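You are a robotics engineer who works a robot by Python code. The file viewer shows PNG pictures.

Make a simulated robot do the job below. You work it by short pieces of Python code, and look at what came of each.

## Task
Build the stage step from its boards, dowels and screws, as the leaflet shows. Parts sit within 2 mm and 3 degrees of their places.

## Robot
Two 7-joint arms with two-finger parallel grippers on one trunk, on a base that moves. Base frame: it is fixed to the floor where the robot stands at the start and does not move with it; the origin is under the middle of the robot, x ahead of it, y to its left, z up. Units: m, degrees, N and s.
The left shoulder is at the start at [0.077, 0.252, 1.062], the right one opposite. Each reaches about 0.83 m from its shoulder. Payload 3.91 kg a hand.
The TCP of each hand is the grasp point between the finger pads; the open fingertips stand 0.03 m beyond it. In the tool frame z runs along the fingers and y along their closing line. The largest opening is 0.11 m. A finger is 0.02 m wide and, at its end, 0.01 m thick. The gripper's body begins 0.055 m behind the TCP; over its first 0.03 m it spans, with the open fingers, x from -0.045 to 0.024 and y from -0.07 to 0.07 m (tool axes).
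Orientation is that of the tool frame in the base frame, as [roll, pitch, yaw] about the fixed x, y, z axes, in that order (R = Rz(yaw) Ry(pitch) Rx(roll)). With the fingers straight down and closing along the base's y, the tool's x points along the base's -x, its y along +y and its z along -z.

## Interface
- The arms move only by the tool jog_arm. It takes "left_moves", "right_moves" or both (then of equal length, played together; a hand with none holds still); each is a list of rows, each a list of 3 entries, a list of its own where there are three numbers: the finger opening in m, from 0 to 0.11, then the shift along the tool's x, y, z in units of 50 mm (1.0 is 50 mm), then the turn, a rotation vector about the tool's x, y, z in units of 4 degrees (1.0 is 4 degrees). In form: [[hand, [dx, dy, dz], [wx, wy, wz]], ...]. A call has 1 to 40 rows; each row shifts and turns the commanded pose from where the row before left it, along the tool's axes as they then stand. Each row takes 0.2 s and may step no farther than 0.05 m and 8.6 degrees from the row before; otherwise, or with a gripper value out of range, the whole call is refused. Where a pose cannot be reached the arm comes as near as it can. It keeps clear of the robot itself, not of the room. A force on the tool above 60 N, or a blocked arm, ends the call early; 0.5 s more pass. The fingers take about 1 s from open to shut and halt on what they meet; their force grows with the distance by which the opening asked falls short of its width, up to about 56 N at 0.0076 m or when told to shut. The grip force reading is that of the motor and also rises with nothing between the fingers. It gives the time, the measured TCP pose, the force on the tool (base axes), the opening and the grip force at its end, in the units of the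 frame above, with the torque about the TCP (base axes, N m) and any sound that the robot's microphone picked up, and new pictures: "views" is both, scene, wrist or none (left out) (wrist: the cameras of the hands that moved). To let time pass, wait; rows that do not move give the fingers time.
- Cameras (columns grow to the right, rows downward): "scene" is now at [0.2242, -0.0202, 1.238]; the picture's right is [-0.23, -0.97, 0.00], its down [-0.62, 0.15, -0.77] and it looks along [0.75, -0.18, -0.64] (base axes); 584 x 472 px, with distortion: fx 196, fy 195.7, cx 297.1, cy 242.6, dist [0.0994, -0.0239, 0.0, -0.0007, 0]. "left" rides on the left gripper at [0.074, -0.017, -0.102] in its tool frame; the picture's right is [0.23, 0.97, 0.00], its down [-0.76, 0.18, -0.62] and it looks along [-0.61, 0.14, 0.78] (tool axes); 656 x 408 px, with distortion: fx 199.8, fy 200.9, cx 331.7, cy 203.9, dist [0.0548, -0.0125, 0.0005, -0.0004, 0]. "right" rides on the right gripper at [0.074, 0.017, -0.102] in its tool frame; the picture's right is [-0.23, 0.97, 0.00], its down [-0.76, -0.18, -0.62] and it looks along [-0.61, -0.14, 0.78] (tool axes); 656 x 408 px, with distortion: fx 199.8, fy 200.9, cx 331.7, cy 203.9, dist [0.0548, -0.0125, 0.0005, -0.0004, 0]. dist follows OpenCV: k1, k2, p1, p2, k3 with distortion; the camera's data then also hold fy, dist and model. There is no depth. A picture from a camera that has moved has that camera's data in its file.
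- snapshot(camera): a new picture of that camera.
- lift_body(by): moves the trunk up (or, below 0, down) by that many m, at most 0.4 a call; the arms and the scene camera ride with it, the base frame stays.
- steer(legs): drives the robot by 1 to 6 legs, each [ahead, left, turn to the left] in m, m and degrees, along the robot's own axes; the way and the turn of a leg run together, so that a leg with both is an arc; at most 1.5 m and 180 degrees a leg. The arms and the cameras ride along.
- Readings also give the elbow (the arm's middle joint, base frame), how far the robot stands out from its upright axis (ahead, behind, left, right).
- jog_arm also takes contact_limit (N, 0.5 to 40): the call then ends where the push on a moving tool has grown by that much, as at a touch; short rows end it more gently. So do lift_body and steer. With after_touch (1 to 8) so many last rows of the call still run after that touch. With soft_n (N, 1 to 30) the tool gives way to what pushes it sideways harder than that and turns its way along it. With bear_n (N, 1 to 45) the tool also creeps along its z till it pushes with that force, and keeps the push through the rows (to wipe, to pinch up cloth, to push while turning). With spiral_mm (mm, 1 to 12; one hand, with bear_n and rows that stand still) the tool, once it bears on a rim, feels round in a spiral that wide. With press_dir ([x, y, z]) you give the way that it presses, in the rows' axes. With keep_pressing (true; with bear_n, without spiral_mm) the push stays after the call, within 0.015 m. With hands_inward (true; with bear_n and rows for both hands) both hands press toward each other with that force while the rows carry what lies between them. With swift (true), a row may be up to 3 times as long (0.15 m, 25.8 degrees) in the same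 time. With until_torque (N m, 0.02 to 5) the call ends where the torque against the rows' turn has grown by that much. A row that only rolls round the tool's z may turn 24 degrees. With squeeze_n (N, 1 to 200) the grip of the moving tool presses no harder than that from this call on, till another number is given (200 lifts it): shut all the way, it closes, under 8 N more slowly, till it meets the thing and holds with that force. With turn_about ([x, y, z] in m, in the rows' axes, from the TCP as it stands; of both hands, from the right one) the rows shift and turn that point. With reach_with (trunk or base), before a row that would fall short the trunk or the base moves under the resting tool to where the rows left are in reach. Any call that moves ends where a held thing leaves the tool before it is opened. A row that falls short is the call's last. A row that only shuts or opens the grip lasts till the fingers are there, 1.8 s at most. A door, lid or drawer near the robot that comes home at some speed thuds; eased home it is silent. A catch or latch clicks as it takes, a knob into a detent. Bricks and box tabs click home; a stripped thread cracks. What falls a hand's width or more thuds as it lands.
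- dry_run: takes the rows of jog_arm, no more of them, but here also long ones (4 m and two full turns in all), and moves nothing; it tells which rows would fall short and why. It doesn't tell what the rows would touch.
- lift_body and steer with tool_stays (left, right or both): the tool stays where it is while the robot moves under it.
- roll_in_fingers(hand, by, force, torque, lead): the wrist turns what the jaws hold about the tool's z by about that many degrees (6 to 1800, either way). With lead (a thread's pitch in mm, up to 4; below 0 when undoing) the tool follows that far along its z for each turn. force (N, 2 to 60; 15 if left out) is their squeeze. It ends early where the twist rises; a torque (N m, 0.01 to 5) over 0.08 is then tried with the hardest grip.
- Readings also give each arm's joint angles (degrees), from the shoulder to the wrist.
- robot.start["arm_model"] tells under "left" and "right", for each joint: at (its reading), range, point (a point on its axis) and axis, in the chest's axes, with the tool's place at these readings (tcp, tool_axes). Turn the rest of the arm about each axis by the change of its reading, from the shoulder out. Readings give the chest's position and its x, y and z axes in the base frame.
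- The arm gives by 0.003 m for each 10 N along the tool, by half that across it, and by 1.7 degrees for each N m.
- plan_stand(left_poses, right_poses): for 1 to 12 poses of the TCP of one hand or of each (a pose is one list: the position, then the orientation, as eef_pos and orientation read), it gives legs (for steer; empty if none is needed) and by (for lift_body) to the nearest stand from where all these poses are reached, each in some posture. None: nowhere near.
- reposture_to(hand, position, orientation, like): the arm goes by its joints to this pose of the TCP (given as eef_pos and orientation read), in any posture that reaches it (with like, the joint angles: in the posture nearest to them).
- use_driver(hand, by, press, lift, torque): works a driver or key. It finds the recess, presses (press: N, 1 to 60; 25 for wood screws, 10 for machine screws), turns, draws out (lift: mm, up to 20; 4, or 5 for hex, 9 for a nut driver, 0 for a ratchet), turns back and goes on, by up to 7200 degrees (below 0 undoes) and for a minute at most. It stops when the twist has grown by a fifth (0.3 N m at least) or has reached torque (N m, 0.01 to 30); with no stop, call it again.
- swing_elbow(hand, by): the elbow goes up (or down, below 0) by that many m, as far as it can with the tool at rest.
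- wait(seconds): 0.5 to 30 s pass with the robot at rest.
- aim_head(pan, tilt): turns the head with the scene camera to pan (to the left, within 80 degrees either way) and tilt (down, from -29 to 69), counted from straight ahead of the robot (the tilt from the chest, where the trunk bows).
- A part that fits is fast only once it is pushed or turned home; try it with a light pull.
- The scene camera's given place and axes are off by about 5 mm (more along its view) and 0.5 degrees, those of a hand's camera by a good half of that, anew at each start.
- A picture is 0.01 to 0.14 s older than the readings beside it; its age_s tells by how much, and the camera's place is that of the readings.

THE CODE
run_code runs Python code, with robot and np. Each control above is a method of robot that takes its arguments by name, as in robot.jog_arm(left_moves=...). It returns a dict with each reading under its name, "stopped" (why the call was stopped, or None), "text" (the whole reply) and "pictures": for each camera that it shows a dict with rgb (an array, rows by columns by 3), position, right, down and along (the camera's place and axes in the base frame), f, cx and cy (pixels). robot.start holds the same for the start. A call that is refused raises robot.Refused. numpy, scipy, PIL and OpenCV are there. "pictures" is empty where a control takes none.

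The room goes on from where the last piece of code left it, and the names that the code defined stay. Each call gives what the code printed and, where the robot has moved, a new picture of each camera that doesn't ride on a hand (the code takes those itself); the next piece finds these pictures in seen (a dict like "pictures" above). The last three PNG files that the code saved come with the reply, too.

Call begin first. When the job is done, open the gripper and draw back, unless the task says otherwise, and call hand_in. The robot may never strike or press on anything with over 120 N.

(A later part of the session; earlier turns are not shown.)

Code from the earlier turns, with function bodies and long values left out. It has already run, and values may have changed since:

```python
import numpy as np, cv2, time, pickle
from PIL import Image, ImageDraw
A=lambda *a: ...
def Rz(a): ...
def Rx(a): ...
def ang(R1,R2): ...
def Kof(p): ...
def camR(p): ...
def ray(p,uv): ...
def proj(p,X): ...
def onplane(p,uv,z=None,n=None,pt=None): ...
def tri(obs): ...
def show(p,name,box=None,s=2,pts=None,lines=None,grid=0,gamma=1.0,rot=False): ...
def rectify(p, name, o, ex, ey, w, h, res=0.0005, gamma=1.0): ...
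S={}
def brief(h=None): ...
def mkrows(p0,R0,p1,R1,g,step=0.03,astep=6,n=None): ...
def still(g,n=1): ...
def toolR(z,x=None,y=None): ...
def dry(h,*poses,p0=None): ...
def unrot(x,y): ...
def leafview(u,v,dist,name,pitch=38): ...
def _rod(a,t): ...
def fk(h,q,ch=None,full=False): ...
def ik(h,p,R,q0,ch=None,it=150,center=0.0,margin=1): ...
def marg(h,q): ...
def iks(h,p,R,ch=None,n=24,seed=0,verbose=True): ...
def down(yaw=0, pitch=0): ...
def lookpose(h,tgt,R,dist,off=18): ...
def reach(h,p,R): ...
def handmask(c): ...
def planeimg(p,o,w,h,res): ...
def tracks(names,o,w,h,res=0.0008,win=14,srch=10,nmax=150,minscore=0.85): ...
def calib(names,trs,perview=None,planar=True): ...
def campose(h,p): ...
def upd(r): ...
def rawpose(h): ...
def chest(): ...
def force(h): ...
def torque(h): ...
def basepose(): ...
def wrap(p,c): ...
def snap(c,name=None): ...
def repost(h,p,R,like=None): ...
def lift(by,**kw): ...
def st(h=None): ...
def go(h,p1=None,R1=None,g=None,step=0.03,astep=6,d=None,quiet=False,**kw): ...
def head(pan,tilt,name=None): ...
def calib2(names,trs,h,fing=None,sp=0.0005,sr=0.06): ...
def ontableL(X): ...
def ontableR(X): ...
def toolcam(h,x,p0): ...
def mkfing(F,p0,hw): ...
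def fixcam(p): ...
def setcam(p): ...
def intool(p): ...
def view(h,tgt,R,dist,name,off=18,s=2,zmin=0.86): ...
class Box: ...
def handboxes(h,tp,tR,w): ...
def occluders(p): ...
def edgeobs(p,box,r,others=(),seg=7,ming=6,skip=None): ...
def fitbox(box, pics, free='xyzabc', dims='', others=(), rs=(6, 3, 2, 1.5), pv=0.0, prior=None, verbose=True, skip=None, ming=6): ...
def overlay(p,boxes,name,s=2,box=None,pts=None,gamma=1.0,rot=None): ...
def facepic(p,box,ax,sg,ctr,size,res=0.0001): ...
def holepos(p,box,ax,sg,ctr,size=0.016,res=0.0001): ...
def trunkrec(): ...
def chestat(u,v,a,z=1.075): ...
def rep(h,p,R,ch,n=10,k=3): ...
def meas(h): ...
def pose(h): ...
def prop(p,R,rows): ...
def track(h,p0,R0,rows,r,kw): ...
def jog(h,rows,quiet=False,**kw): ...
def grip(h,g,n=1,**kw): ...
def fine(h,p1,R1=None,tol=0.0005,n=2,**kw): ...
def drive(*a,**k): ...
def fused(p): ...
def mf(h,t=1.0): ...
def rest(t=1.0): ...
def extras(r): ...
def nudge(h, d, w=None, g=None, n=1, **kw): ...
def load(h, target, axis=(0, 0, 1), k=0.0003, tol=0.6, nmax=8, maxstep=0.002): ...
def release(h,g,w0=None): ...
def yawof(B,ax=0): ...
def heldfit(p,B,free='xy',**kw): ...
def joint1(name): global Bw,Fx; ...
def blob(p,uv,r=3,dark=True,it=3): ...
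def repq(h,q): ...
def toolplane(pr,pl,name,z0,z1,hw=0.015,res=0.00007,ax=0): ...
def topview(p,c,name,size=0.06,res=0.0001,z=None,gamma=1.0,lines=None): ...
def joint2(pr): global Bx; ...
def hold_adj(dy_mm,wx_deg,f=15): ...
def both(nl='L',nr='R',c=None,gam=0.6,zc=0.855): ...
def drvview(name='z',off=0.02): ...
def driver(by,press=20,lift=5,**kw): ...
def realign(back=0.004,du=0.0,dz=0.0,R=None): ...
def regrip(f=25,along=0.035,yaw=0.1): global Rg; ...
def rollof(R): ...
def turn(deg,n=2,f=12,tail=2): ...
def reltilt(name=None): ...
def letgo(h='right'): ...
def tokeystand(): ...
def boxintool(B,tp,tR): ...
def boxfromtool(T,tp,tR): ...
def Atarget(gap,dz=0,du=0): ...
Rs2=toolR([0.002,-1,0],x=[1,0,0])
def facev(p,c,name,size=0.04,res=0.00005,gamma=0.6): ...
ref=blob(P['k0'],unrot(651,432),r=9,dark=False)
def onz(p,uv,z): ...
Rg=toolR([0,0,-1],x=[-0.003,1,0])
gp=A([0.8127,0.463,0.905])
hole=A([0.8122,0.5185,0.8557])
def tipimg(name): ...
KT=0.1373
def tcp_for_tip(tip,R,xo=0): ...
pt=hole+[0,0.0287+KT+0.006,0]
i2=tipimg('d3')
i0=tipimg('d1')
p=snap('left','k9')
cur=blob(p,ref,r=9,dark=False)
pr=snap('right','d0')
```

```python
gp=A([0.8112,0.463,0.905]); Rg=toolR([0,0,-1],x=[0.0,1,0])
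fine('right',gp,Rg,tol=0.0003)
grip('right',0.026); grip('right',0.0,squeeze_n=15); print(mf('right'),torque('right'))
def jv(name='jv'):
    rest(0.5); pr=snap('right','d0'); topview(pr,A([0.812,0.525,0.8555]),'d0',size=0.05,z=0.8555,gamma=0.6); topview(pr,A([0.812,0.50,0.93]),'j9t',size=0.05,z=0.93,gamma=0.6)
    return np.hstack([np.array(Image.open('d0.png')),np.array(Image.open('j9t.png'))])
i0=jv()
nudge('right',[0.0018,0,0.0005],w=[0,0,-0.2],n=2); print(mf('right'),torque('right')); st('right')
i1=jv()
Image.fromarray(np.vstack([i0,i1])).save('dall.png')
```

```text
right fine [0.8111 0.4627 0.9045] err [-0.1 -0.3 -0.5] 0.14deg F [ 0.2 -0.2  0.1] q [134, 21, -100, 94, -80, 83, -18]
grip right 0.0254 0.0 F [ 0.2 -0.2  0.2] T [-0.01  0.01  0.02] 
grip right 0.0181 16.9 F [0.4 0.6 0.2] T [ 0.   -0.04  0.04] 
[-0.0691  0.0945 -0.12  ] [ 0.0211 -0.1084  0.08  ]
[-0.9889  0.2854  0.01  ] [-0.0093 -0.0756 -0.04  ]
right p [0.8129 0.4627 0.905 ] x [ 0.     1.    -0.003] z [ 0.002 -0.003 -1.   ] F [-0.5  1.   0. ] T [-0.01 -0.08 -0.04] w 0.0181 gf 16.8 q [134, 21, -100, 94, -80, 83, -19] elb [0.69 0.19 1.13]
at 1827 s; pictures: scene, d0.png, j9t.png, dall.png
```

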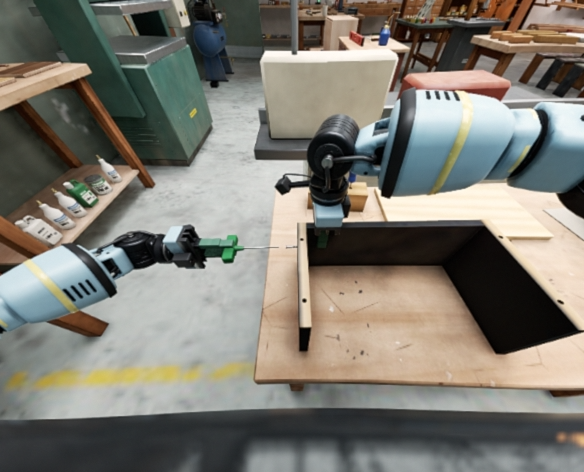

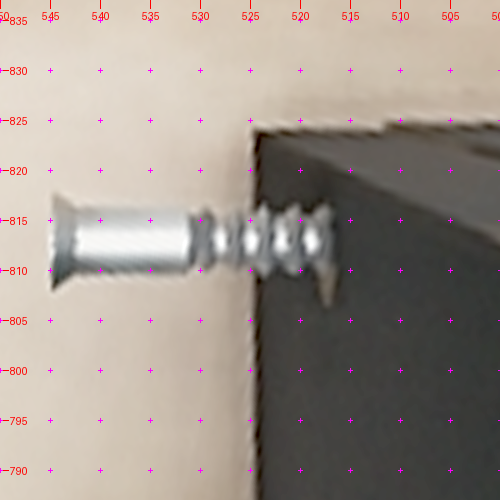

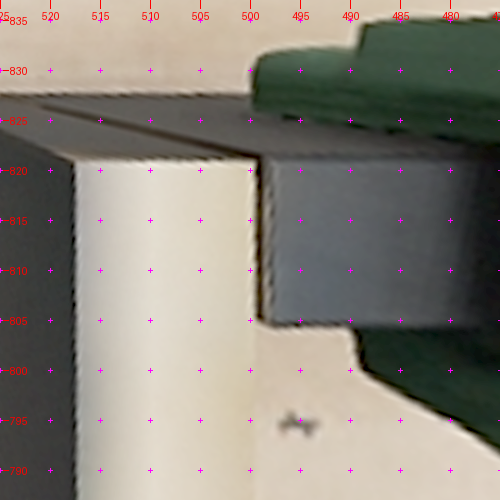

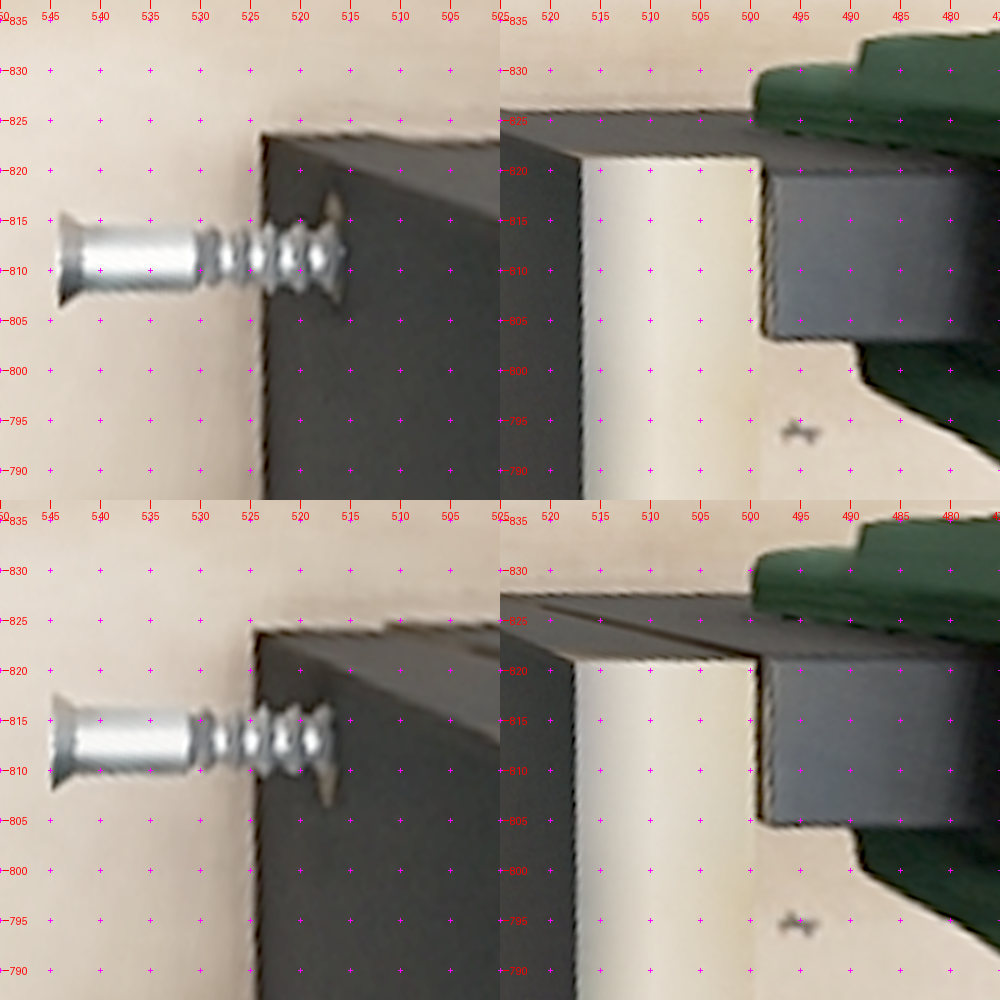

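```python
grip('right',0.0,squeeze_n=200); print(mf('right'),torque('right'))
r=jog('right',still(0.0,10),bear_n=25,keep_pressing=True)
print(mf('right'),torque('right')); st('right')
i1=jv(); Image.fromarray(i1).save('dall.png')
```

```text
grip right 0.0177 56.1 F [-0.7 -0.4 -0.3] T [ 0.01 -0.03  0.01] 
[-0.1239 -0.2547  0.04  ] [0.0164 0.0152 0.03  ]
  jog right stopped: None {'right_still pressing with': 25}
[-0.1083 -0.6667 23.33  ] [-0.1633  0.2754  0.    ]
right p [0.8134 0.4632 0.9054] x [ 0.     1.    -0.003] z [ 0.002 -0.003 -1.   ] F [-0.5 -0.  23.4] T [-0.16  0.28  0.  ] w 0.0176 gf 56.2 q [133, 21, -100, 94, -80, 83, -19] elb [0.69 0.18 1.12]
wait {'right_still pressing with': 25}
at 1833 s; pictures: scene, d0.png, j9t.png, dall.png
```

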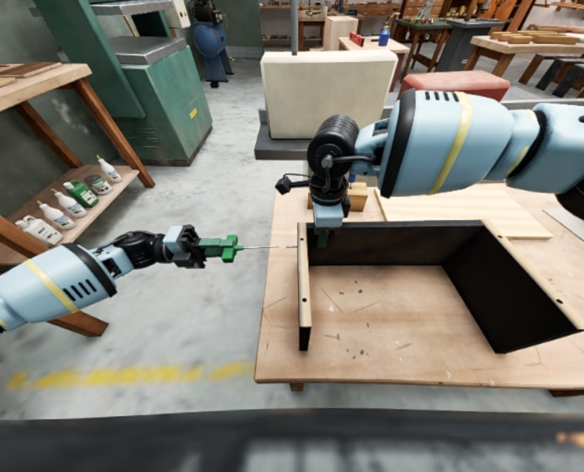

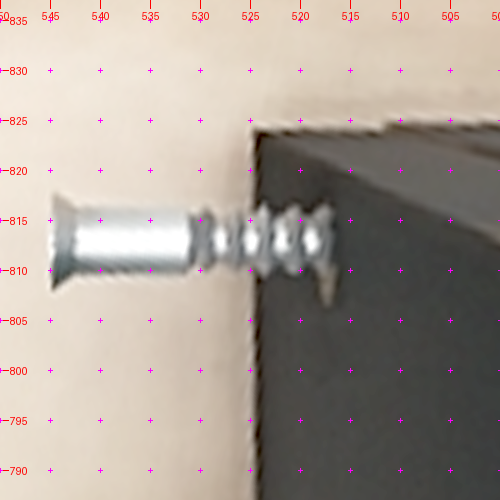

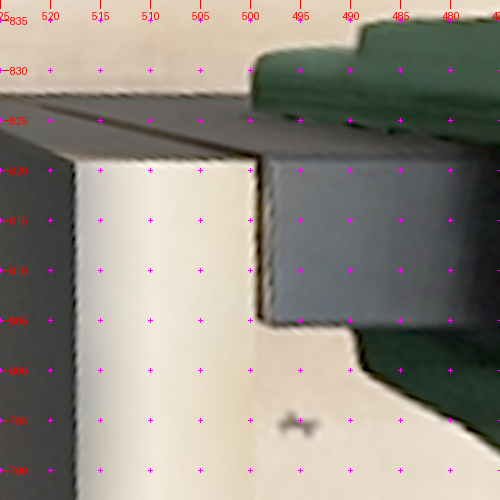

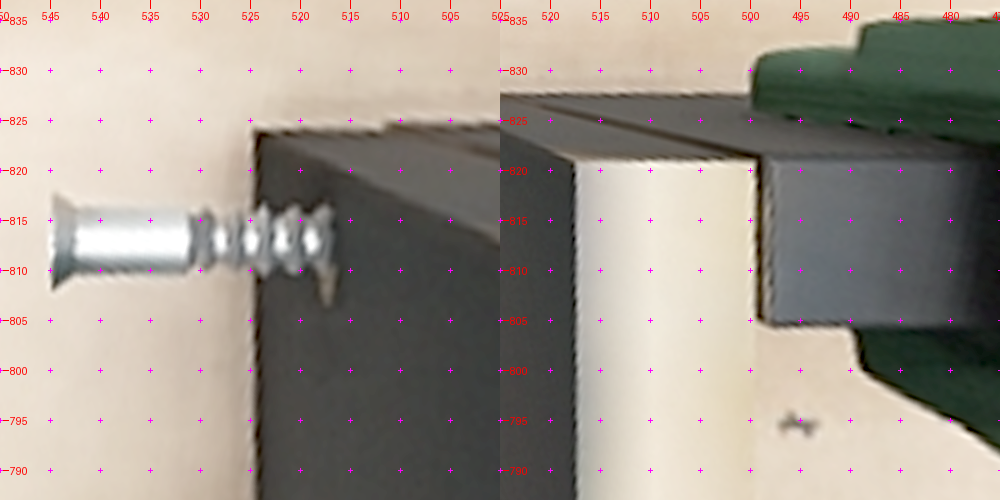

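```python
hole=A([0.8132,0.5185,0.8557])
pt=A([0.8132,0.6893,0.8556]); fine('left',pt,Rs2); i0=tipimg('d1')
r=driver(900,press=15,lift=5); print(r['text'][-600:] if r else None)
i1=jv(); Image.fromarray(i1).save('dall.png')
```

```text
left fine [0.8132 0.6896 0.8554] err [ 0.   0.3 -0.2] 0.38deg F [ 0.3 -0.6 -0.2] q [85, 53, -73, 88, -13, 56, -16]
wait {'right_still pressing with': 25}
d1 axis tip [0.813  0.5511 0.8545] x [ 1. -0.  0.]
driver None {'right_still pressing with': 25, 'turned': 433.0} t 65
left p [0.8149 0.6867 0.8573] x [-0.916  0.013  0.402] z [-0.01 -1.    0.01] F [-0.  -0.6 -1. ] T [ 0.03  0.01 -0.01] w 0.0208 gf 54.4 q [57, 32, -20, 87, -55, 75, -145] elb [0.52 0.94 0.82]
right p [0.8126 0.4601 0.9027] x [-0.002  1.     0.01 ] z [ 0.002  0.01  -1.   ] F [-1.9 -8.9 24.1] T [0.16 0.33 0.11] w 0.0176 gf 55.7 q [133, 21, -100, 94, -80, 83, -19] elb [0.69 0.18 1.12]
t_orientation: [179.9, -0.6, 73.9]
right_ft_force: [-4.3, -8.0, 24.1]
right_still pressing with: 25
right_torque: [0.25, 0.27, 0.11]
right_gripper_width: 0.0176
right_finger_force: 55.7
right_joint angles: [132.7, 21.3, -100.4, 93.8, -80.0, 82.6, -19.1]
right_elbow: [0.7098, -0.0178, 1.1235]
trunk travel left (down, up): [-0.332, 0.183]
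robot x, y, heading: [0.4314, 0.4218, -16.2]
stands out: [0.574, 0.311, 0.493, 0.413]
chest position: [0.485, 0.4059, 1.0794]
chest axes: [[0.8163, -0.2382, -0.5262], [0.2805, 0.9599, 0.0006], [0.5049, -0.1481, 0.8503]]
head pan, tilt: [0.0, 50.0]
turned: 433.0
wait {'right_still pressing with': 25}
at 1900 s; pictures: scene, d0.png, j9t.png, dall.png
```

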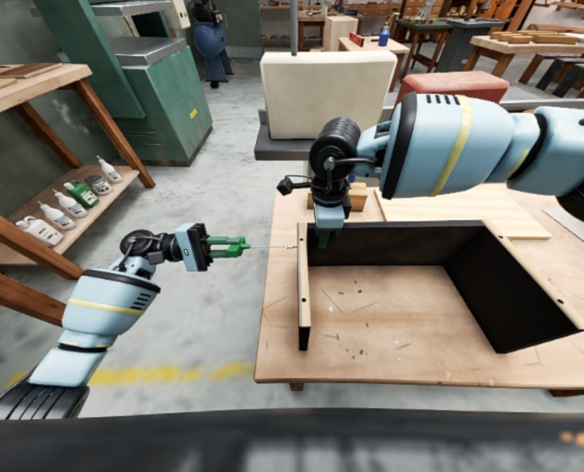

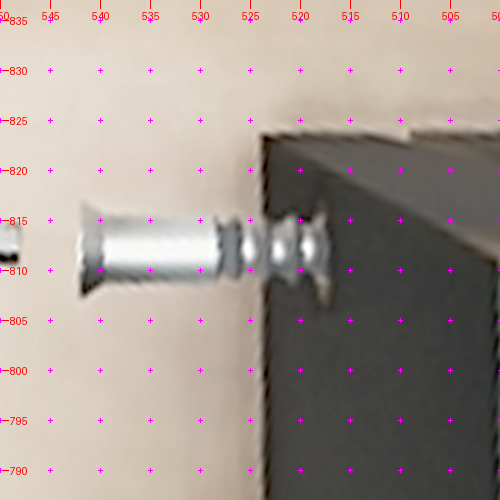

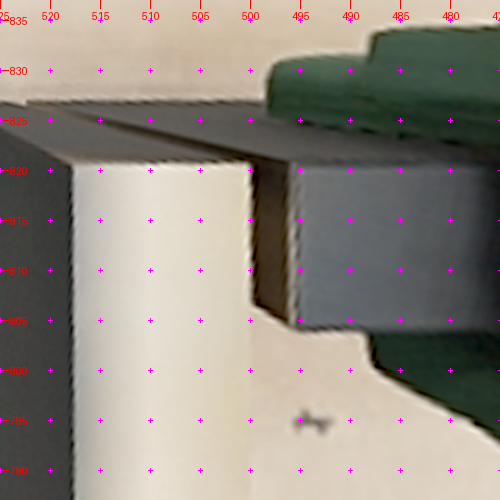

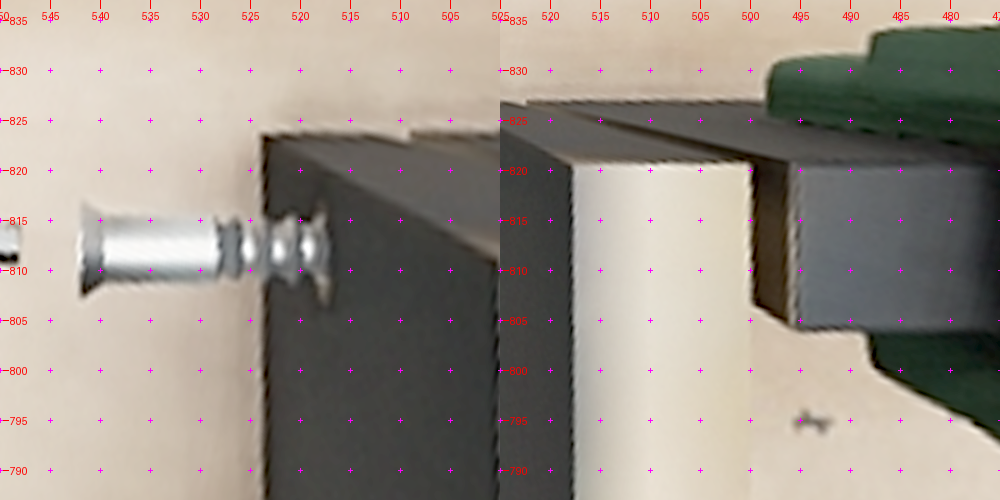

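```python
go('left',d=[0,0.003,0],step=0.003)
pt=A([0.8127,0.6875,0.8556])
go('left',pt,Rs2@Rz(80),astep=8); go('left',pt,Rs2,astep=8); fine('left',pt,Rs2); i0=tipimg('d1')
ps=snap('scene','ds'); uv=A(proj(ps,A([0.8127,0.545,0.8556]))).ravel(); show(ps,'ds',box=(int(uv[0])-30,int(uv[1])-20,int(uv[0])+30,int(uv[1])+20),s=14)
r=go('left',pt-[0,0.012,0],Rs2,step=0.001,contact_limit=3); print(mf('left'),torque('left'))
i1=tipimg('d2'); Image.fromarray(np.hstack([i0,i1])).save('dall.png')
```

```text
left at [0.8145 0.6898 0.8574] err [-0.2  0.2  0. ] 0.0deg F [ 0.6  1.1 -0.7] w 0.0208 q [55, 28, -15, 87, -60, 79, -143] {'right_still pressing with': 25}
left at [0.813  0.6877 0.8556] err [ 0.3  0.2 -0. ] 0.1deg F [-0.6  0.1  0.1] w 0.0208 q [58, 37, -27, 88, -50, 70, -72] {'right_still pressing with': 25}
left at [0.8127 0.6876 0.8553] err [ 0.   0.1 -0.3] 0.2deg F [-0.2  0.  -1.9] w 0.0208 q [65, 44, -42, 88, -37, 63, 0] {'right_still pressing with': 25}
left fine [0.8124 0.6874 0.8556] err [-0.3 -0.1 -0. ] 0.32deg F [-0.6 -0.1 -0.9] q [65, 45, -42, 88, -37, 63, 0]
wait {'right_still pressing with': 25}
d1 axis tip [0.8126 0.5489 0.8553] x [1.   0.   0.01]
  jog left stopped: stopped in row 10 (left hand): the force on the tool changed by as much as was asked; the commanded pose now lies on the row's line, as far along as the tool got {'right_still pressing with': 25}
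left at [0.813  0.6806 0.8556] err [0.3 5.1 0. ] 0.3deg F [-0.1  1.5 -1.8] w 0.0208 q [66, 44, -42, 89, -37, 62, 1] {'right_still pressing with': 25}
[ 0.4155  1.4016 -0.82  ] [-0.0164 -0.0152  0.04  ]
wait {'right_still pressing with': 25}
d2 axis tip [0.8132 0.5421 0.8556] x [ 1.    0.   -0.01]
at 1913 s; pictures: scene, ds.png, d2.png, dall.png
```

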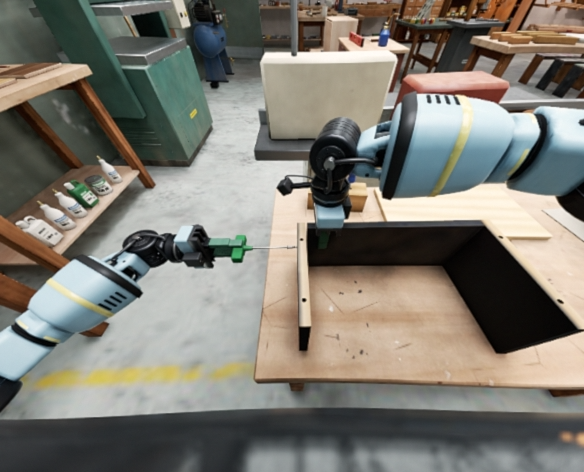

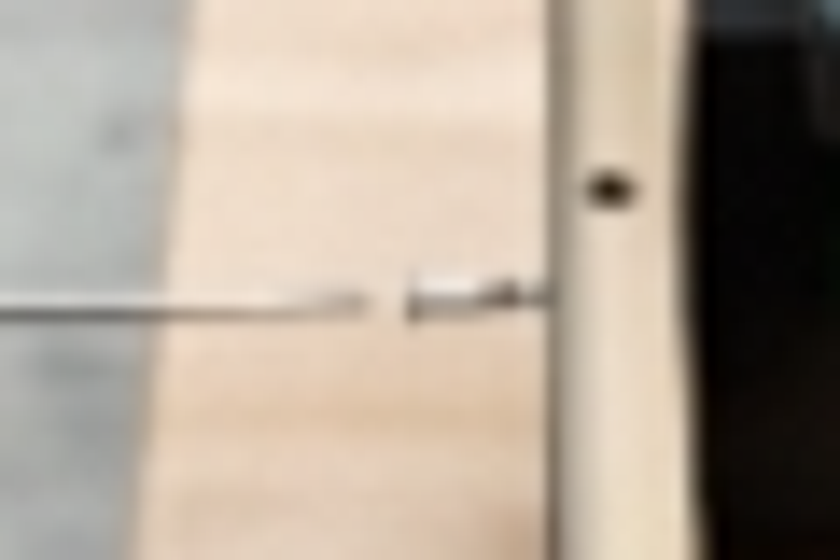

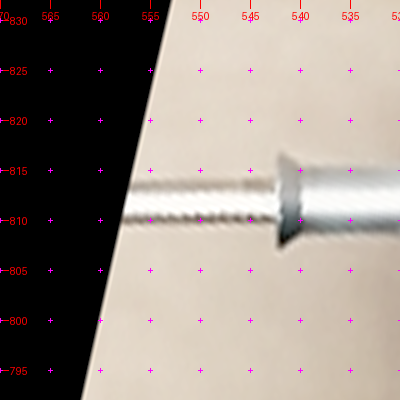

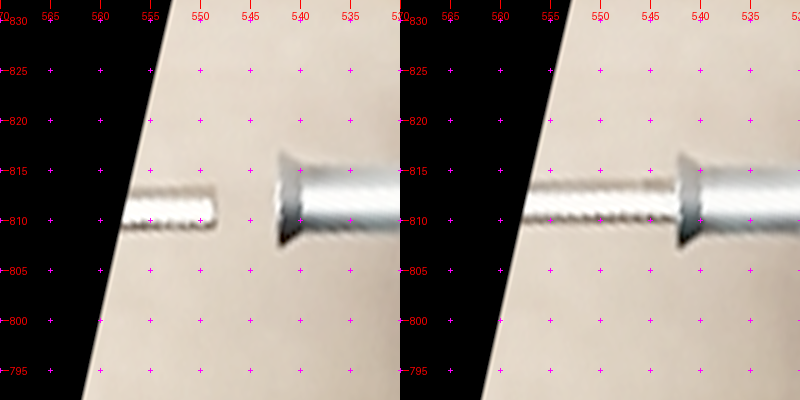

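```python
def turn2(deg,n=2,f=12,tail=2):
    rows=[[0.0,[0,0,0],[0,0,deg/n/4]] for _ in range(n)]+still(0.0,tail)
    r=jog('left',rows,bear_n=f,quiet=True); tp,tR=pose('left'); tip=tp+KT*tR[:,2]; pr_=pose('right')[0]
    print('roll %.0f Tz %.2f tip'%(rollof(tR),torque('left')@tR[:,2]),(tip*1000).round(1),'F',force('left').round(1),'holder',(pr_*1000).round(1),force('right').round(0),r['stopped'] or '')
for i in range(8): turn2(12,n=2,f=7)
i1=tipimg('d2')
```

```text
roll 12 Tz 0.11 tip [813.1 540.4 855.1] F [ 0.2  6.8 -1. ] holder [812.7 460.4 902.8] [ -3. -10.  24.] 
roll 24 Tz -0.01 tip [813.3 540.2 855.5] F [ 0.3  7.3 -1.4] holder [812.8 460.4 902.8] [-1. -9. 24.] 
roll 36 Tz -0.16 tip [813.7 540.1 855.4] F [-0.3  6.4  0.2] holder [812.9 460.5 902.8] [-2. -8. 24.] 
roll 48 Tz -0.16 tip [813.5 540.2 855.2] F [-0.6  7.9 -0.4] holder [813.  460.3 902.8] [ -1. -10.  24.] 
roll 60 Tz -0.15 tip [813.1 540.7 854.6] F [-0.2  8.   0.1] holder [812.8 460.4 902.8] [ -2. -10.  24.] 
roll 72 Tz -0.16 tip [812.9 540.2 856. ] F [-0.1  4.8  0.8] holder [812.8 460.4 902.8] [-0. -8. 26.] 
roll 83 Tz -0.15 tip [813.  540.1 856.1] F [-0.5  7.8 -0.4] holder [812.8 460.4 902.8] [ -1. -10.  24.] 
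roll 95 Tz -0.17 tip [812.4 540.  856.2] F [-0.3  5.   0.8] holder [812.8 460.3 902.8] [-1. -9. 24.] 
wait {'right_still pressing with': 25}
d2 axis tip [0.8124 0.5388 0.8563] x [-0.1   0.01  1.  ]
at 1921 s; pictures: scene, d2.png
```

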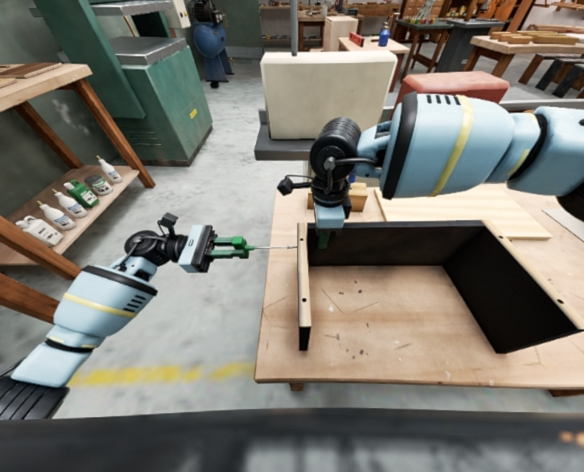

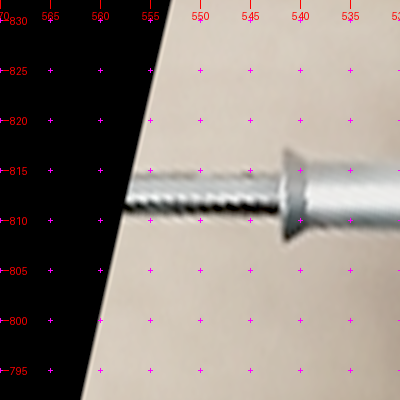

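```python
turn2(60,n=6,f=10)
def backout(d=0.008,roll=0):
    go('left',d=[0,d+0.002,0],step=0.003,quiet=True)
    tp,tR=pose('left'); tip=tp+KT*tR[:,2]; tip=A([hole[0],tip[1],0.8556])
    r0=rollof(tR)
    if r0<-120: r0+=360
    for a in np.linspace(r0,roll,int(abs(r0-roll)//80)+2)[1:]:
        R=Rs2@Rz(a); go('left',tip-KT*R[:,2],R,astep=8,quiet=True)
    fine('left',tip-KT*R[:,2],R)
hole[0]=0.8130
backout(0.007); i0=tipimg('d1')
r=driver(900,press=15,lift=5)
i1=jv(); Image.fromarray(i1).save('dall.png')
```

```text
roll 155 Tz -0.18 tip [812.4 539.3 855.9] F [-1.1  8.6 -0.1] holder [813.  460.3 902.8] [ -1. -10.  24.] 
left fine [0.8129 0.6803 0.8556] err [ 0.1  0.  -0. ] 0.30deg F [-1.1 -0.3 -1.9] q [65, 44, -41, 89, -38, 62, 2]
wait {'right_still pressing with': 25}
d1 axis tip [0.8131 0.5418 0.8556] x [ 1.    0.   -0.01]
driver None {'right_still pressing with': 25, 'turned': 682.0} t 47
left p [0.8125 0.6786 0.8555] x [-0.882  0.008  0.471] z [-0.01  -1.    -0.002] F [-1.3  0.1 -0.3] T [ 0.05 -0.01  0.03] w 0.0208 gf 53.8 q [54, 26, -13, 88, -64, 79, -136] elb [0.52 0.91 0.8 ]
right p [0.8131 0.4605 0.9024] x [-0.002  1.     0.01 ] z [ 0.002  0.01  -1.   ] F [ 0.2 -7.  23.4] T [0.21 0.33 0.04] w 0.0176 gf 56.0 q [133, 21, -100, 94, -80, 83, -19] elb [0.69 0.18 1.12]
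wait {'right_still pressing with': 25}
at 1979 s; pictures: scene, d0.png, j9t.png, dall.png
```

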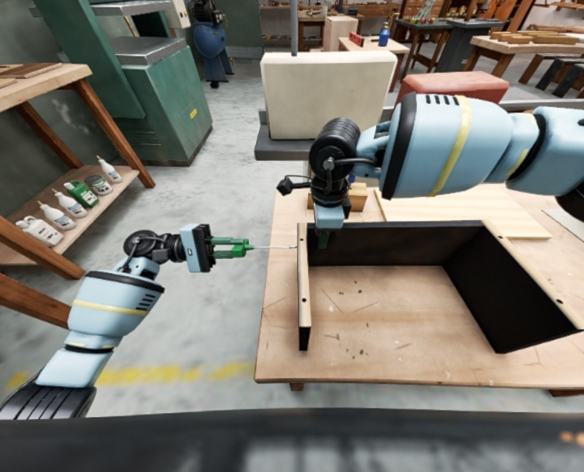

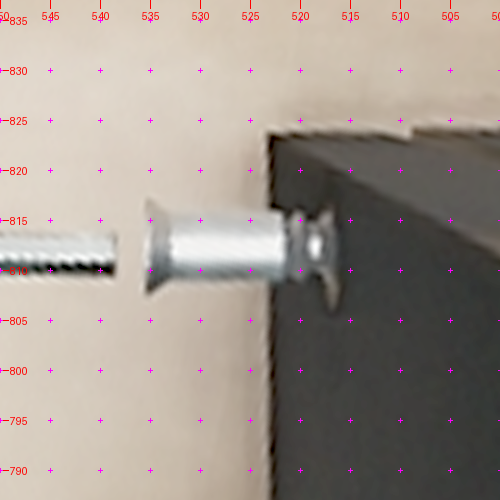

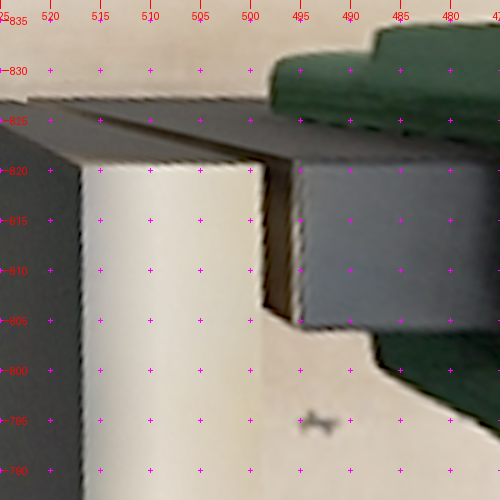

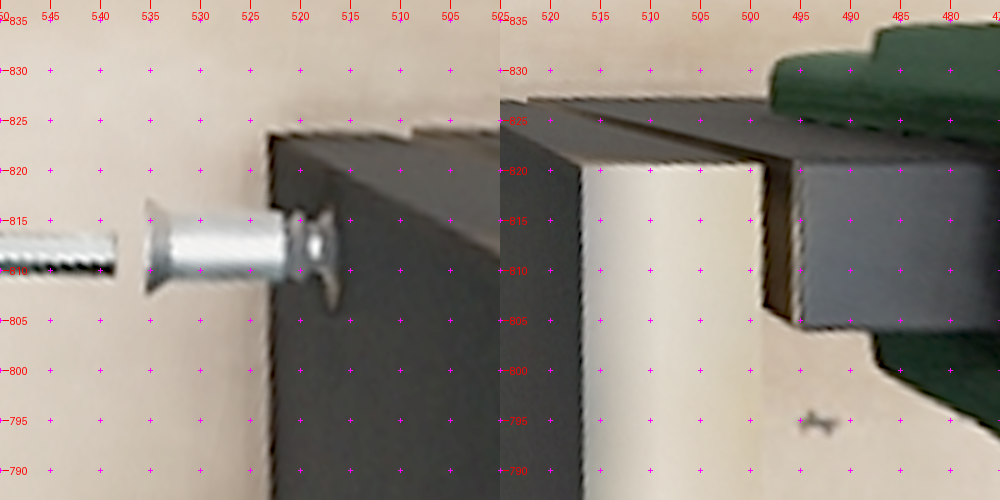

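```python
def backout(head,gap=0.005,roll=0):
    tp,tR=pose('left'); tip=tp+KT*tR[:,2]; vt=head+0.0012+gap
    for k in range(3):
        tp,tR=pose('left'); tip=tp+KT*tR[:,2]
        if abs(vt-tip[1])<0.001: break
        go('left',d=[0,vt-tip[1],0],step=0.003,quiet=True)
    tip=A([hole[0],vt,0.8556])
    r0=rollof(tR)
    if r0<-120: r0+=360
    for a in np.linspace(r0,roll,int(abs(r0-roll)//80)+2)[1:]:
        R=Rs2@Rz(a); go('left',tip-KT*R[:,2],R,astep=8,quiet=True)
    fine('left',tip-KT*R[:,2],R)
hd_=0.5353
backout(hd_)
r=driver(900,press=15,lift=5); hd_-=S['turned']/360*0.003; print(hd_)
i1=jv(); Image.fromarray(i1).save('dall.png')
```

```text
left fine [0.813  0.6789 0.856 ] err [0.2 0.1 0.4] 0.17deg F [-0.1 -0.1  0.6] q [64, 42, -39, 89, -40, 63, 3]
driver None {'right_still pressing with': 25, 'turned': 898.0} t 57
left p [0.8137 0.6666 0.8565] x [0.454 0.    0.891] z [ 0.002 -1.    -0.001] F [ 0.3  0.7 -0.7] T [-0.   -0.06  0.1 ] w 0.0209 gf 54.2 q [58, 33, -25, 89, -54, 69, -52] elb [0.52 0.95 0.82]
right p [0.8131 0.4605 0.9022] x [-0.002  1.     0.01 ] z [ 0.003  0.01  -1.   ] F [-0.9 -6.8 23.4] T [0.15 0.21 0.07] w 0.0176 gf 56.0 q [133, 21, -100, 94, -80, 83, -19] elb [0.69 0.18 1.12]
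0.5278166666666667
wait {'right_still pressing with': 25}
at 2043 s; pictures: scene, d0.png, j9t.png, dall.png
```

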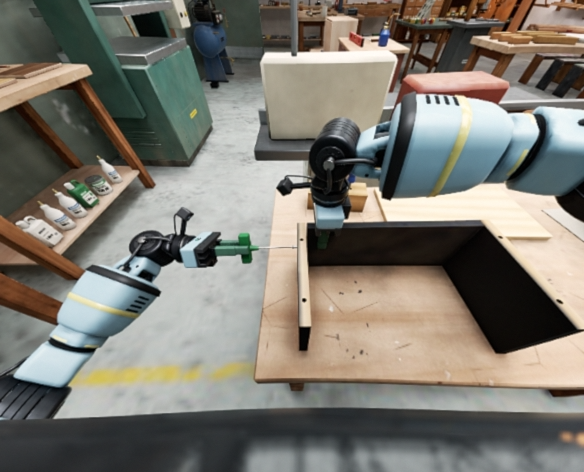

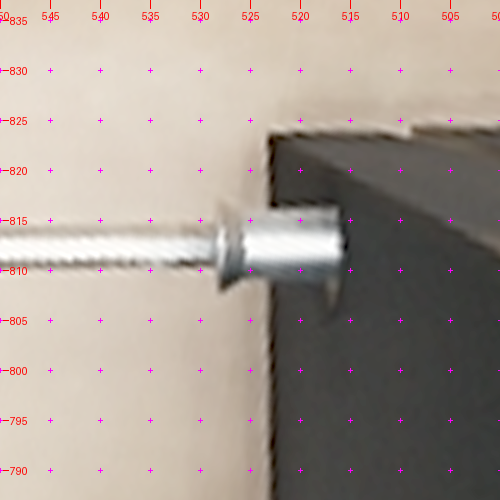

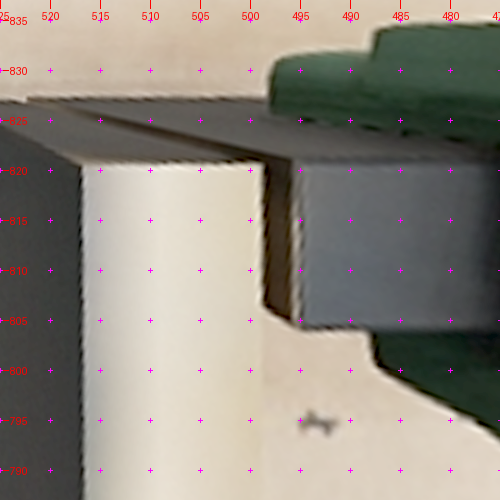

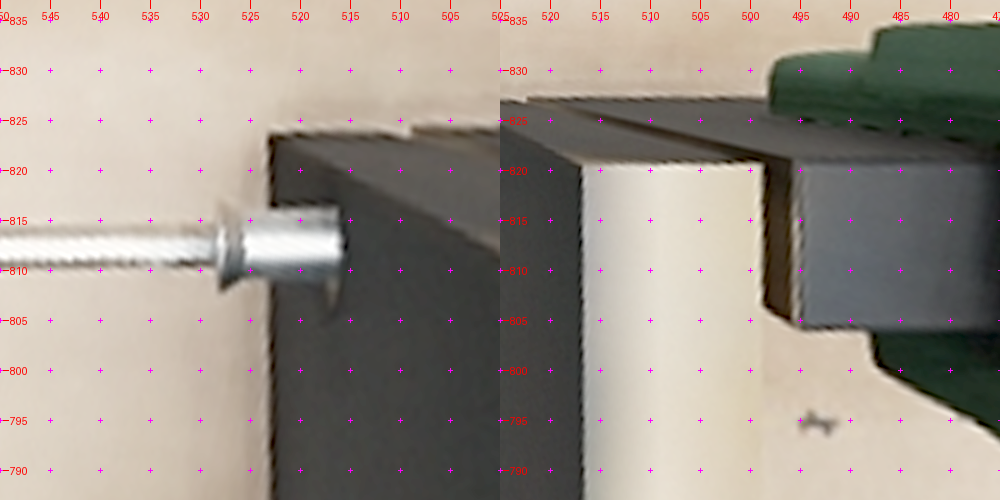

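```python
hd_=0.5282
backout(hd_)
r=driver(900,press=15,lift=5); hd_-=S['turned']/360*0.003; print(hd_)
i1=jv(); Image.fromarray(i1).save('dall.png')
```

```text
left fine [0.8126 0.6716 0.8549] err [-0.1 -0.1 -0.7] 0.54deg F [ 0.2 -1.2 -0.6] q [62, 40, -36, 89, -43, 64, 4]
driver the bit has found no recess {'right_still pressing with': 25, 'turned': 0.0} t 62
left p [0.8078 0.6682 0.8549] x [-0.898  0.009 -0.44 ] z [-0.009 -1.    -0.003] F [ 0.5  1.6 -0.9] T [-0.02 -0.01  0.04] w 0.0208 gf 54.3 q [82, 51, -70, 90, -16, 54, 140] elb [0.56 1.02 0.93]
right p [0.8135 0.461  0.9018] x [-0.002  1.     0.009] z [ 0.002  0.009 -1.   ] F [ 0.1 -6.1 25.8] T [0.14 0.38 0.05] w 0.0176 gf 55.8 q [133, 21, -100, 94, -80, 83, -19] elb [0.69 0.18 1.12]
0.5282
wait {'right_still pressing with': 25}
at 2110 s; pictures: scene, d0.png, j9t.png, dall.png
```

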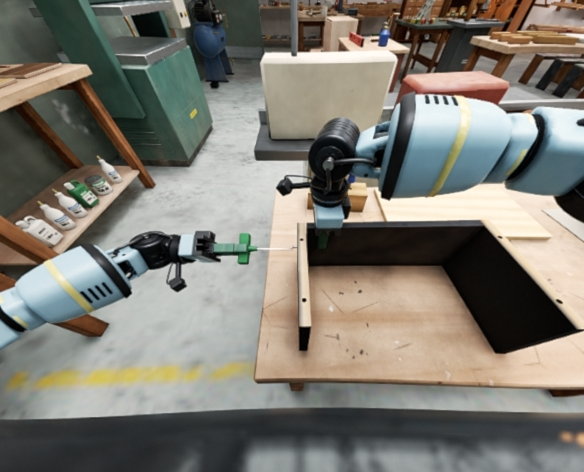

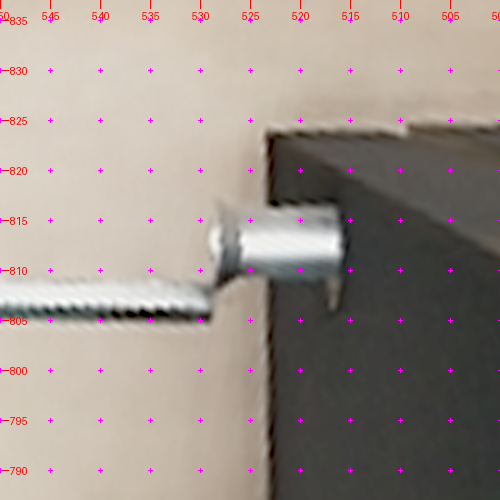

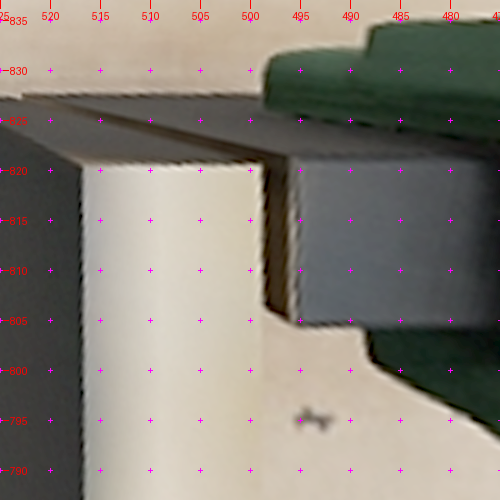

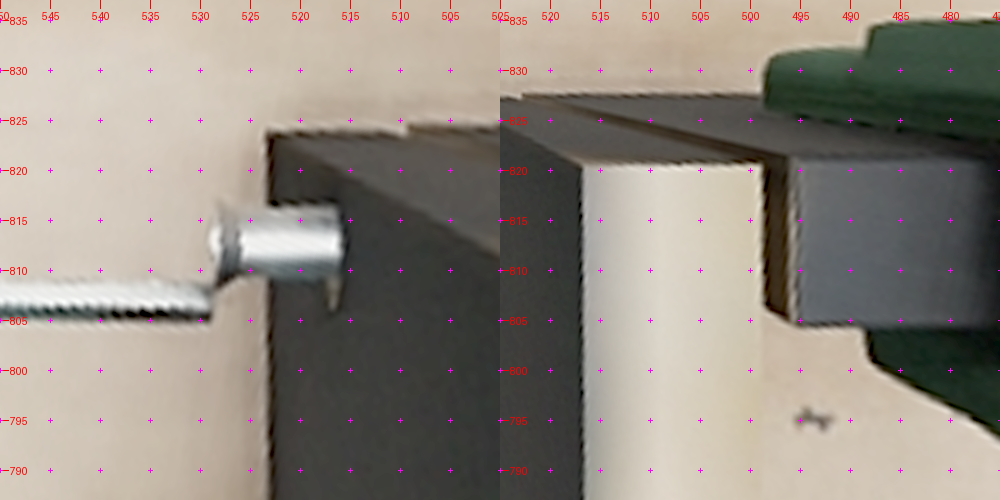

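```python
def curroll():
    r0=rollof(pose('left')[1]); q7=S['left_joint angles'][6]
    if r0<-120 and q7<0: r0+=360
    if r0>120 and q7>0: r0-=360
    return r0
def backout(head,gap=0.005,roll=0):
    vt=head+0.0012+gap
    for k in range(3):
        tp,tR=pose('left'); tip=tp+KT*tR[:,2]
        if abs(vt-tip[1])<0.001: break
        go('left',d=[0,vt-tip[1],0],step=0.003,quiet=True)
    tip=A([hole[0],vt,0.8556]); r0=curroll()
    for a in np.linspace(r0,roll,int(abs(r0-roll)//80)+2)[1:]:
        R=Rs2@Rz(a); go('left',tip-KT*R[:,2],R,astep=8,quiet=True)
    fine('left',tip-KT*R[:,2],R,tol=0.0004,n=3)
def tipnow():
    tp,tR=pose('left'); return tp+KT*tR[:,2]
def stroke(head,r0=-140,r1=155,chunk=60,tmax=0.9):
    backout(head,0.003,r0)
    turn2(0.01,n=2,f=6,tail=3)
    for i in range(7):
        if tipnow()[1]<head+0.0012-0.002: break
        turn2(12,n=2,f=7)
    if tipnow()[1]>head+0.0012-0.002: print('not seated'); return None
    ra=curroll()
    while curroll()<r1-10:
        d=min(chunk,r1-curroll()); turn2(d,n=max(2,int(d//10)),f=11)
        if -(torque('left')@pose('left')[1][:,2])>tmax: print('torque'); break
    return head-(curroll()-ra-8)/360*0.003
hole[0]=0.8132
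hd_=stroke(0.5285); print(hd_)
i1=jv(); Image.fromarray(i1).save('dall.png')
```

```text
left fine [0.8134 0.6695 0.8554] err [ 0.4 -0.5 -0.2] 0.66deg F [ 0.2  0.2 -1.2] q [80, 50, -66, 88, -18, 55, 128]
roll -140 Tz -0.03 tip [812.3 529.6 855.3] F [-0.9  7.9 -2.1] holder [813.6 460.2 901.9] [-0. -7. 26.] 
roll -128 Tz 0.25 tip [813.  528.8 854.4] F [-0.1  5.  -2.3] holder [813.6 460.1 901.9] [-0. -8. 25.] 
roll -116 Tz -0.07 tip [812.9 527.1 855.2] F [-1.   7.4 -1.2] holder [813.6 460.4 901.2] [-0. -7. 26.] 
roll -57 Tz -0.61 tip [814.8 526.8 855.4] F [ 0.1 10.8 -1.1] holder [813.7 460.2 901.2] [-0. -9. 26.] 
roll 3 Tz -0.63 tip [814.3 525.6 855.9] F [-0.2 10.7 -0.9] holder [813.7 460.1 901.2] [-0. -8. 26.] 
roll 63 Tz -0.65 tip [814.1 524.9 856. ] F [-0.4  9.9  0.5] holder [813.7 460.1 901.3] [-0. -8. 26.] 
roll 123 Tz -0.64 tip [812.9 524.9 856.7] F [ 0.4  9.8 -0.4] holder [813.7 460.1 901.3] [ 0. -7. 25.] 
roll 155 Tz -0.68 tip [812.9 524.7 856.6] F [-2.5 10.  -1.3] holder [813.7 460.2 901.3] [ 0. -9. 26.] 
0.5263066782397382
wait {'right_still pressing with': 25}
at 2126 s; pictures: scene, d0.png, j9t.png, dall.png
```

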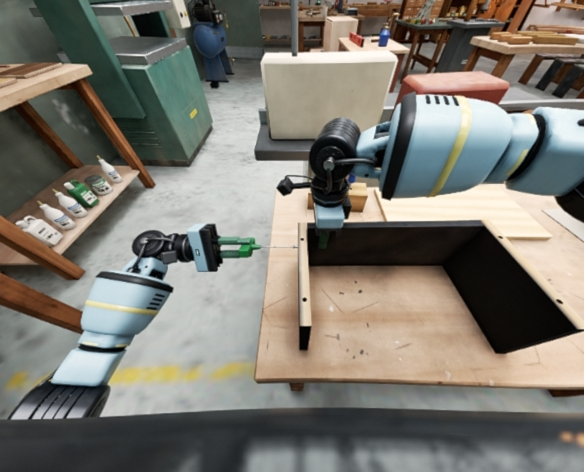

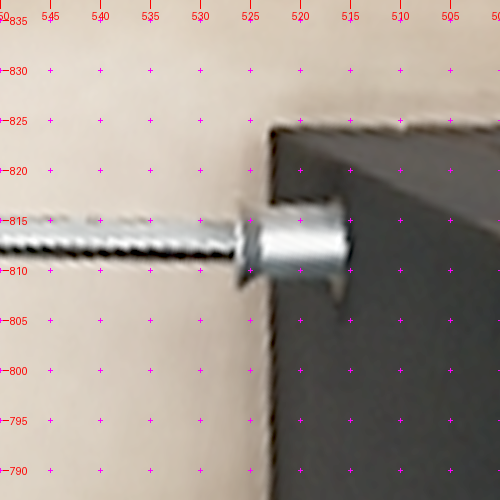

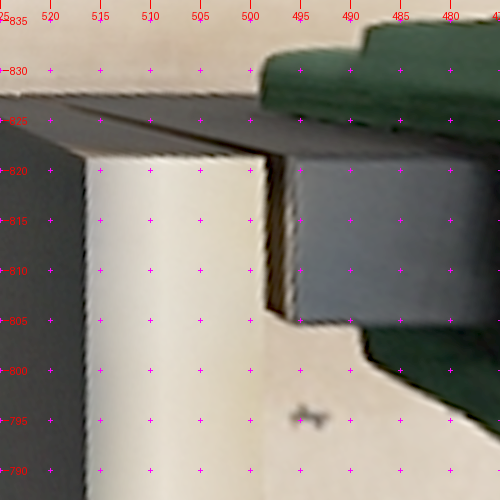

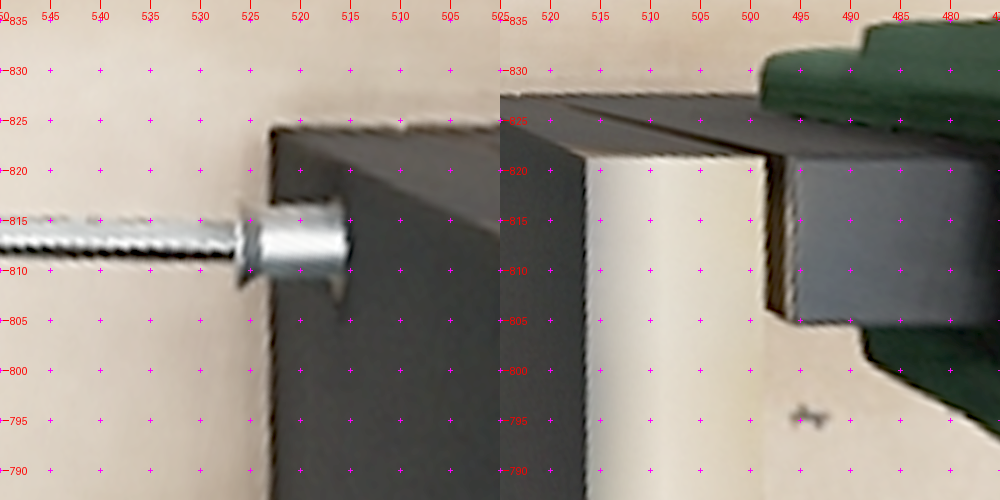

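```python
for k in range(3):
    h2=stroke(hd_,chunk=90,tmax=1.3); print('head',h2)
    if h2 is None: break
    hd_=h2
i1=jv(); Image.fromarray(i1).save('dall.png')
```

```text
left fine [0.8132 0.6679 0.8555] err [ 0.3  0.1 -0.1] 0.34deg F [-0.1 -0.1 -0.1] q [81, 50, -67, 89, -18, 54, 128]
roll -140 Tz -0.02 tip [814.1 529.3 854.2] F [ 0.2  5.7 -0.4] holder [813.5 462.5 902. ] [-1. -2. 25.] 
roll -128 Tz 0.02 tip [814.6 529.2 854.3] F [-0.3  5.8 -2.1] holder [813.5 462.4 902. ] [-0. -3. 25.] 
roll -116 Tz -0.01 tip [815.3 529.3 854.3] F [-0.5  8.3 -1. ] holder [813.4 462.5 902. ] [ 0. -3. 24.] 
roll -104 Tz 0.02 tip [816.8 529.1 855.3] F [ 0.6  7.6 -0.6] holder [813.5 462.5 902. ] [ 0. -4. 25.] 
roll -92 Tz 0.01 tip [816.7 529.5 855.3] F [ 1.6  4.8 -0.8] holder [813.5 462.5 902. ] [-0. -3. 26.] 
roll -80 Tz -0.01 tip [817.2 529.5 855.4] F [ 2.3  6.9 -0.2] holder [813.5 462.5 902. ] [-0. -3. 25.] 
roll -68 Tz 0.02 tip [817.4 529.1 856.1] F [ 2.4  7.1 -0.6] holder [813.5 462.5 902. ] [-1. -3. 26.] 
roll -56 Tz -0.04 tip [816.8 530.1 856.3] F [ 2.1  7.6 -0.2] holder [813.5 462.5 902. ] [-1. -3. 27.] 
not seated
head None
wait {'right_still pressing with': 25}
at 2149 s; pictures: scene, d0.png, j9t.png, dall.png
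```

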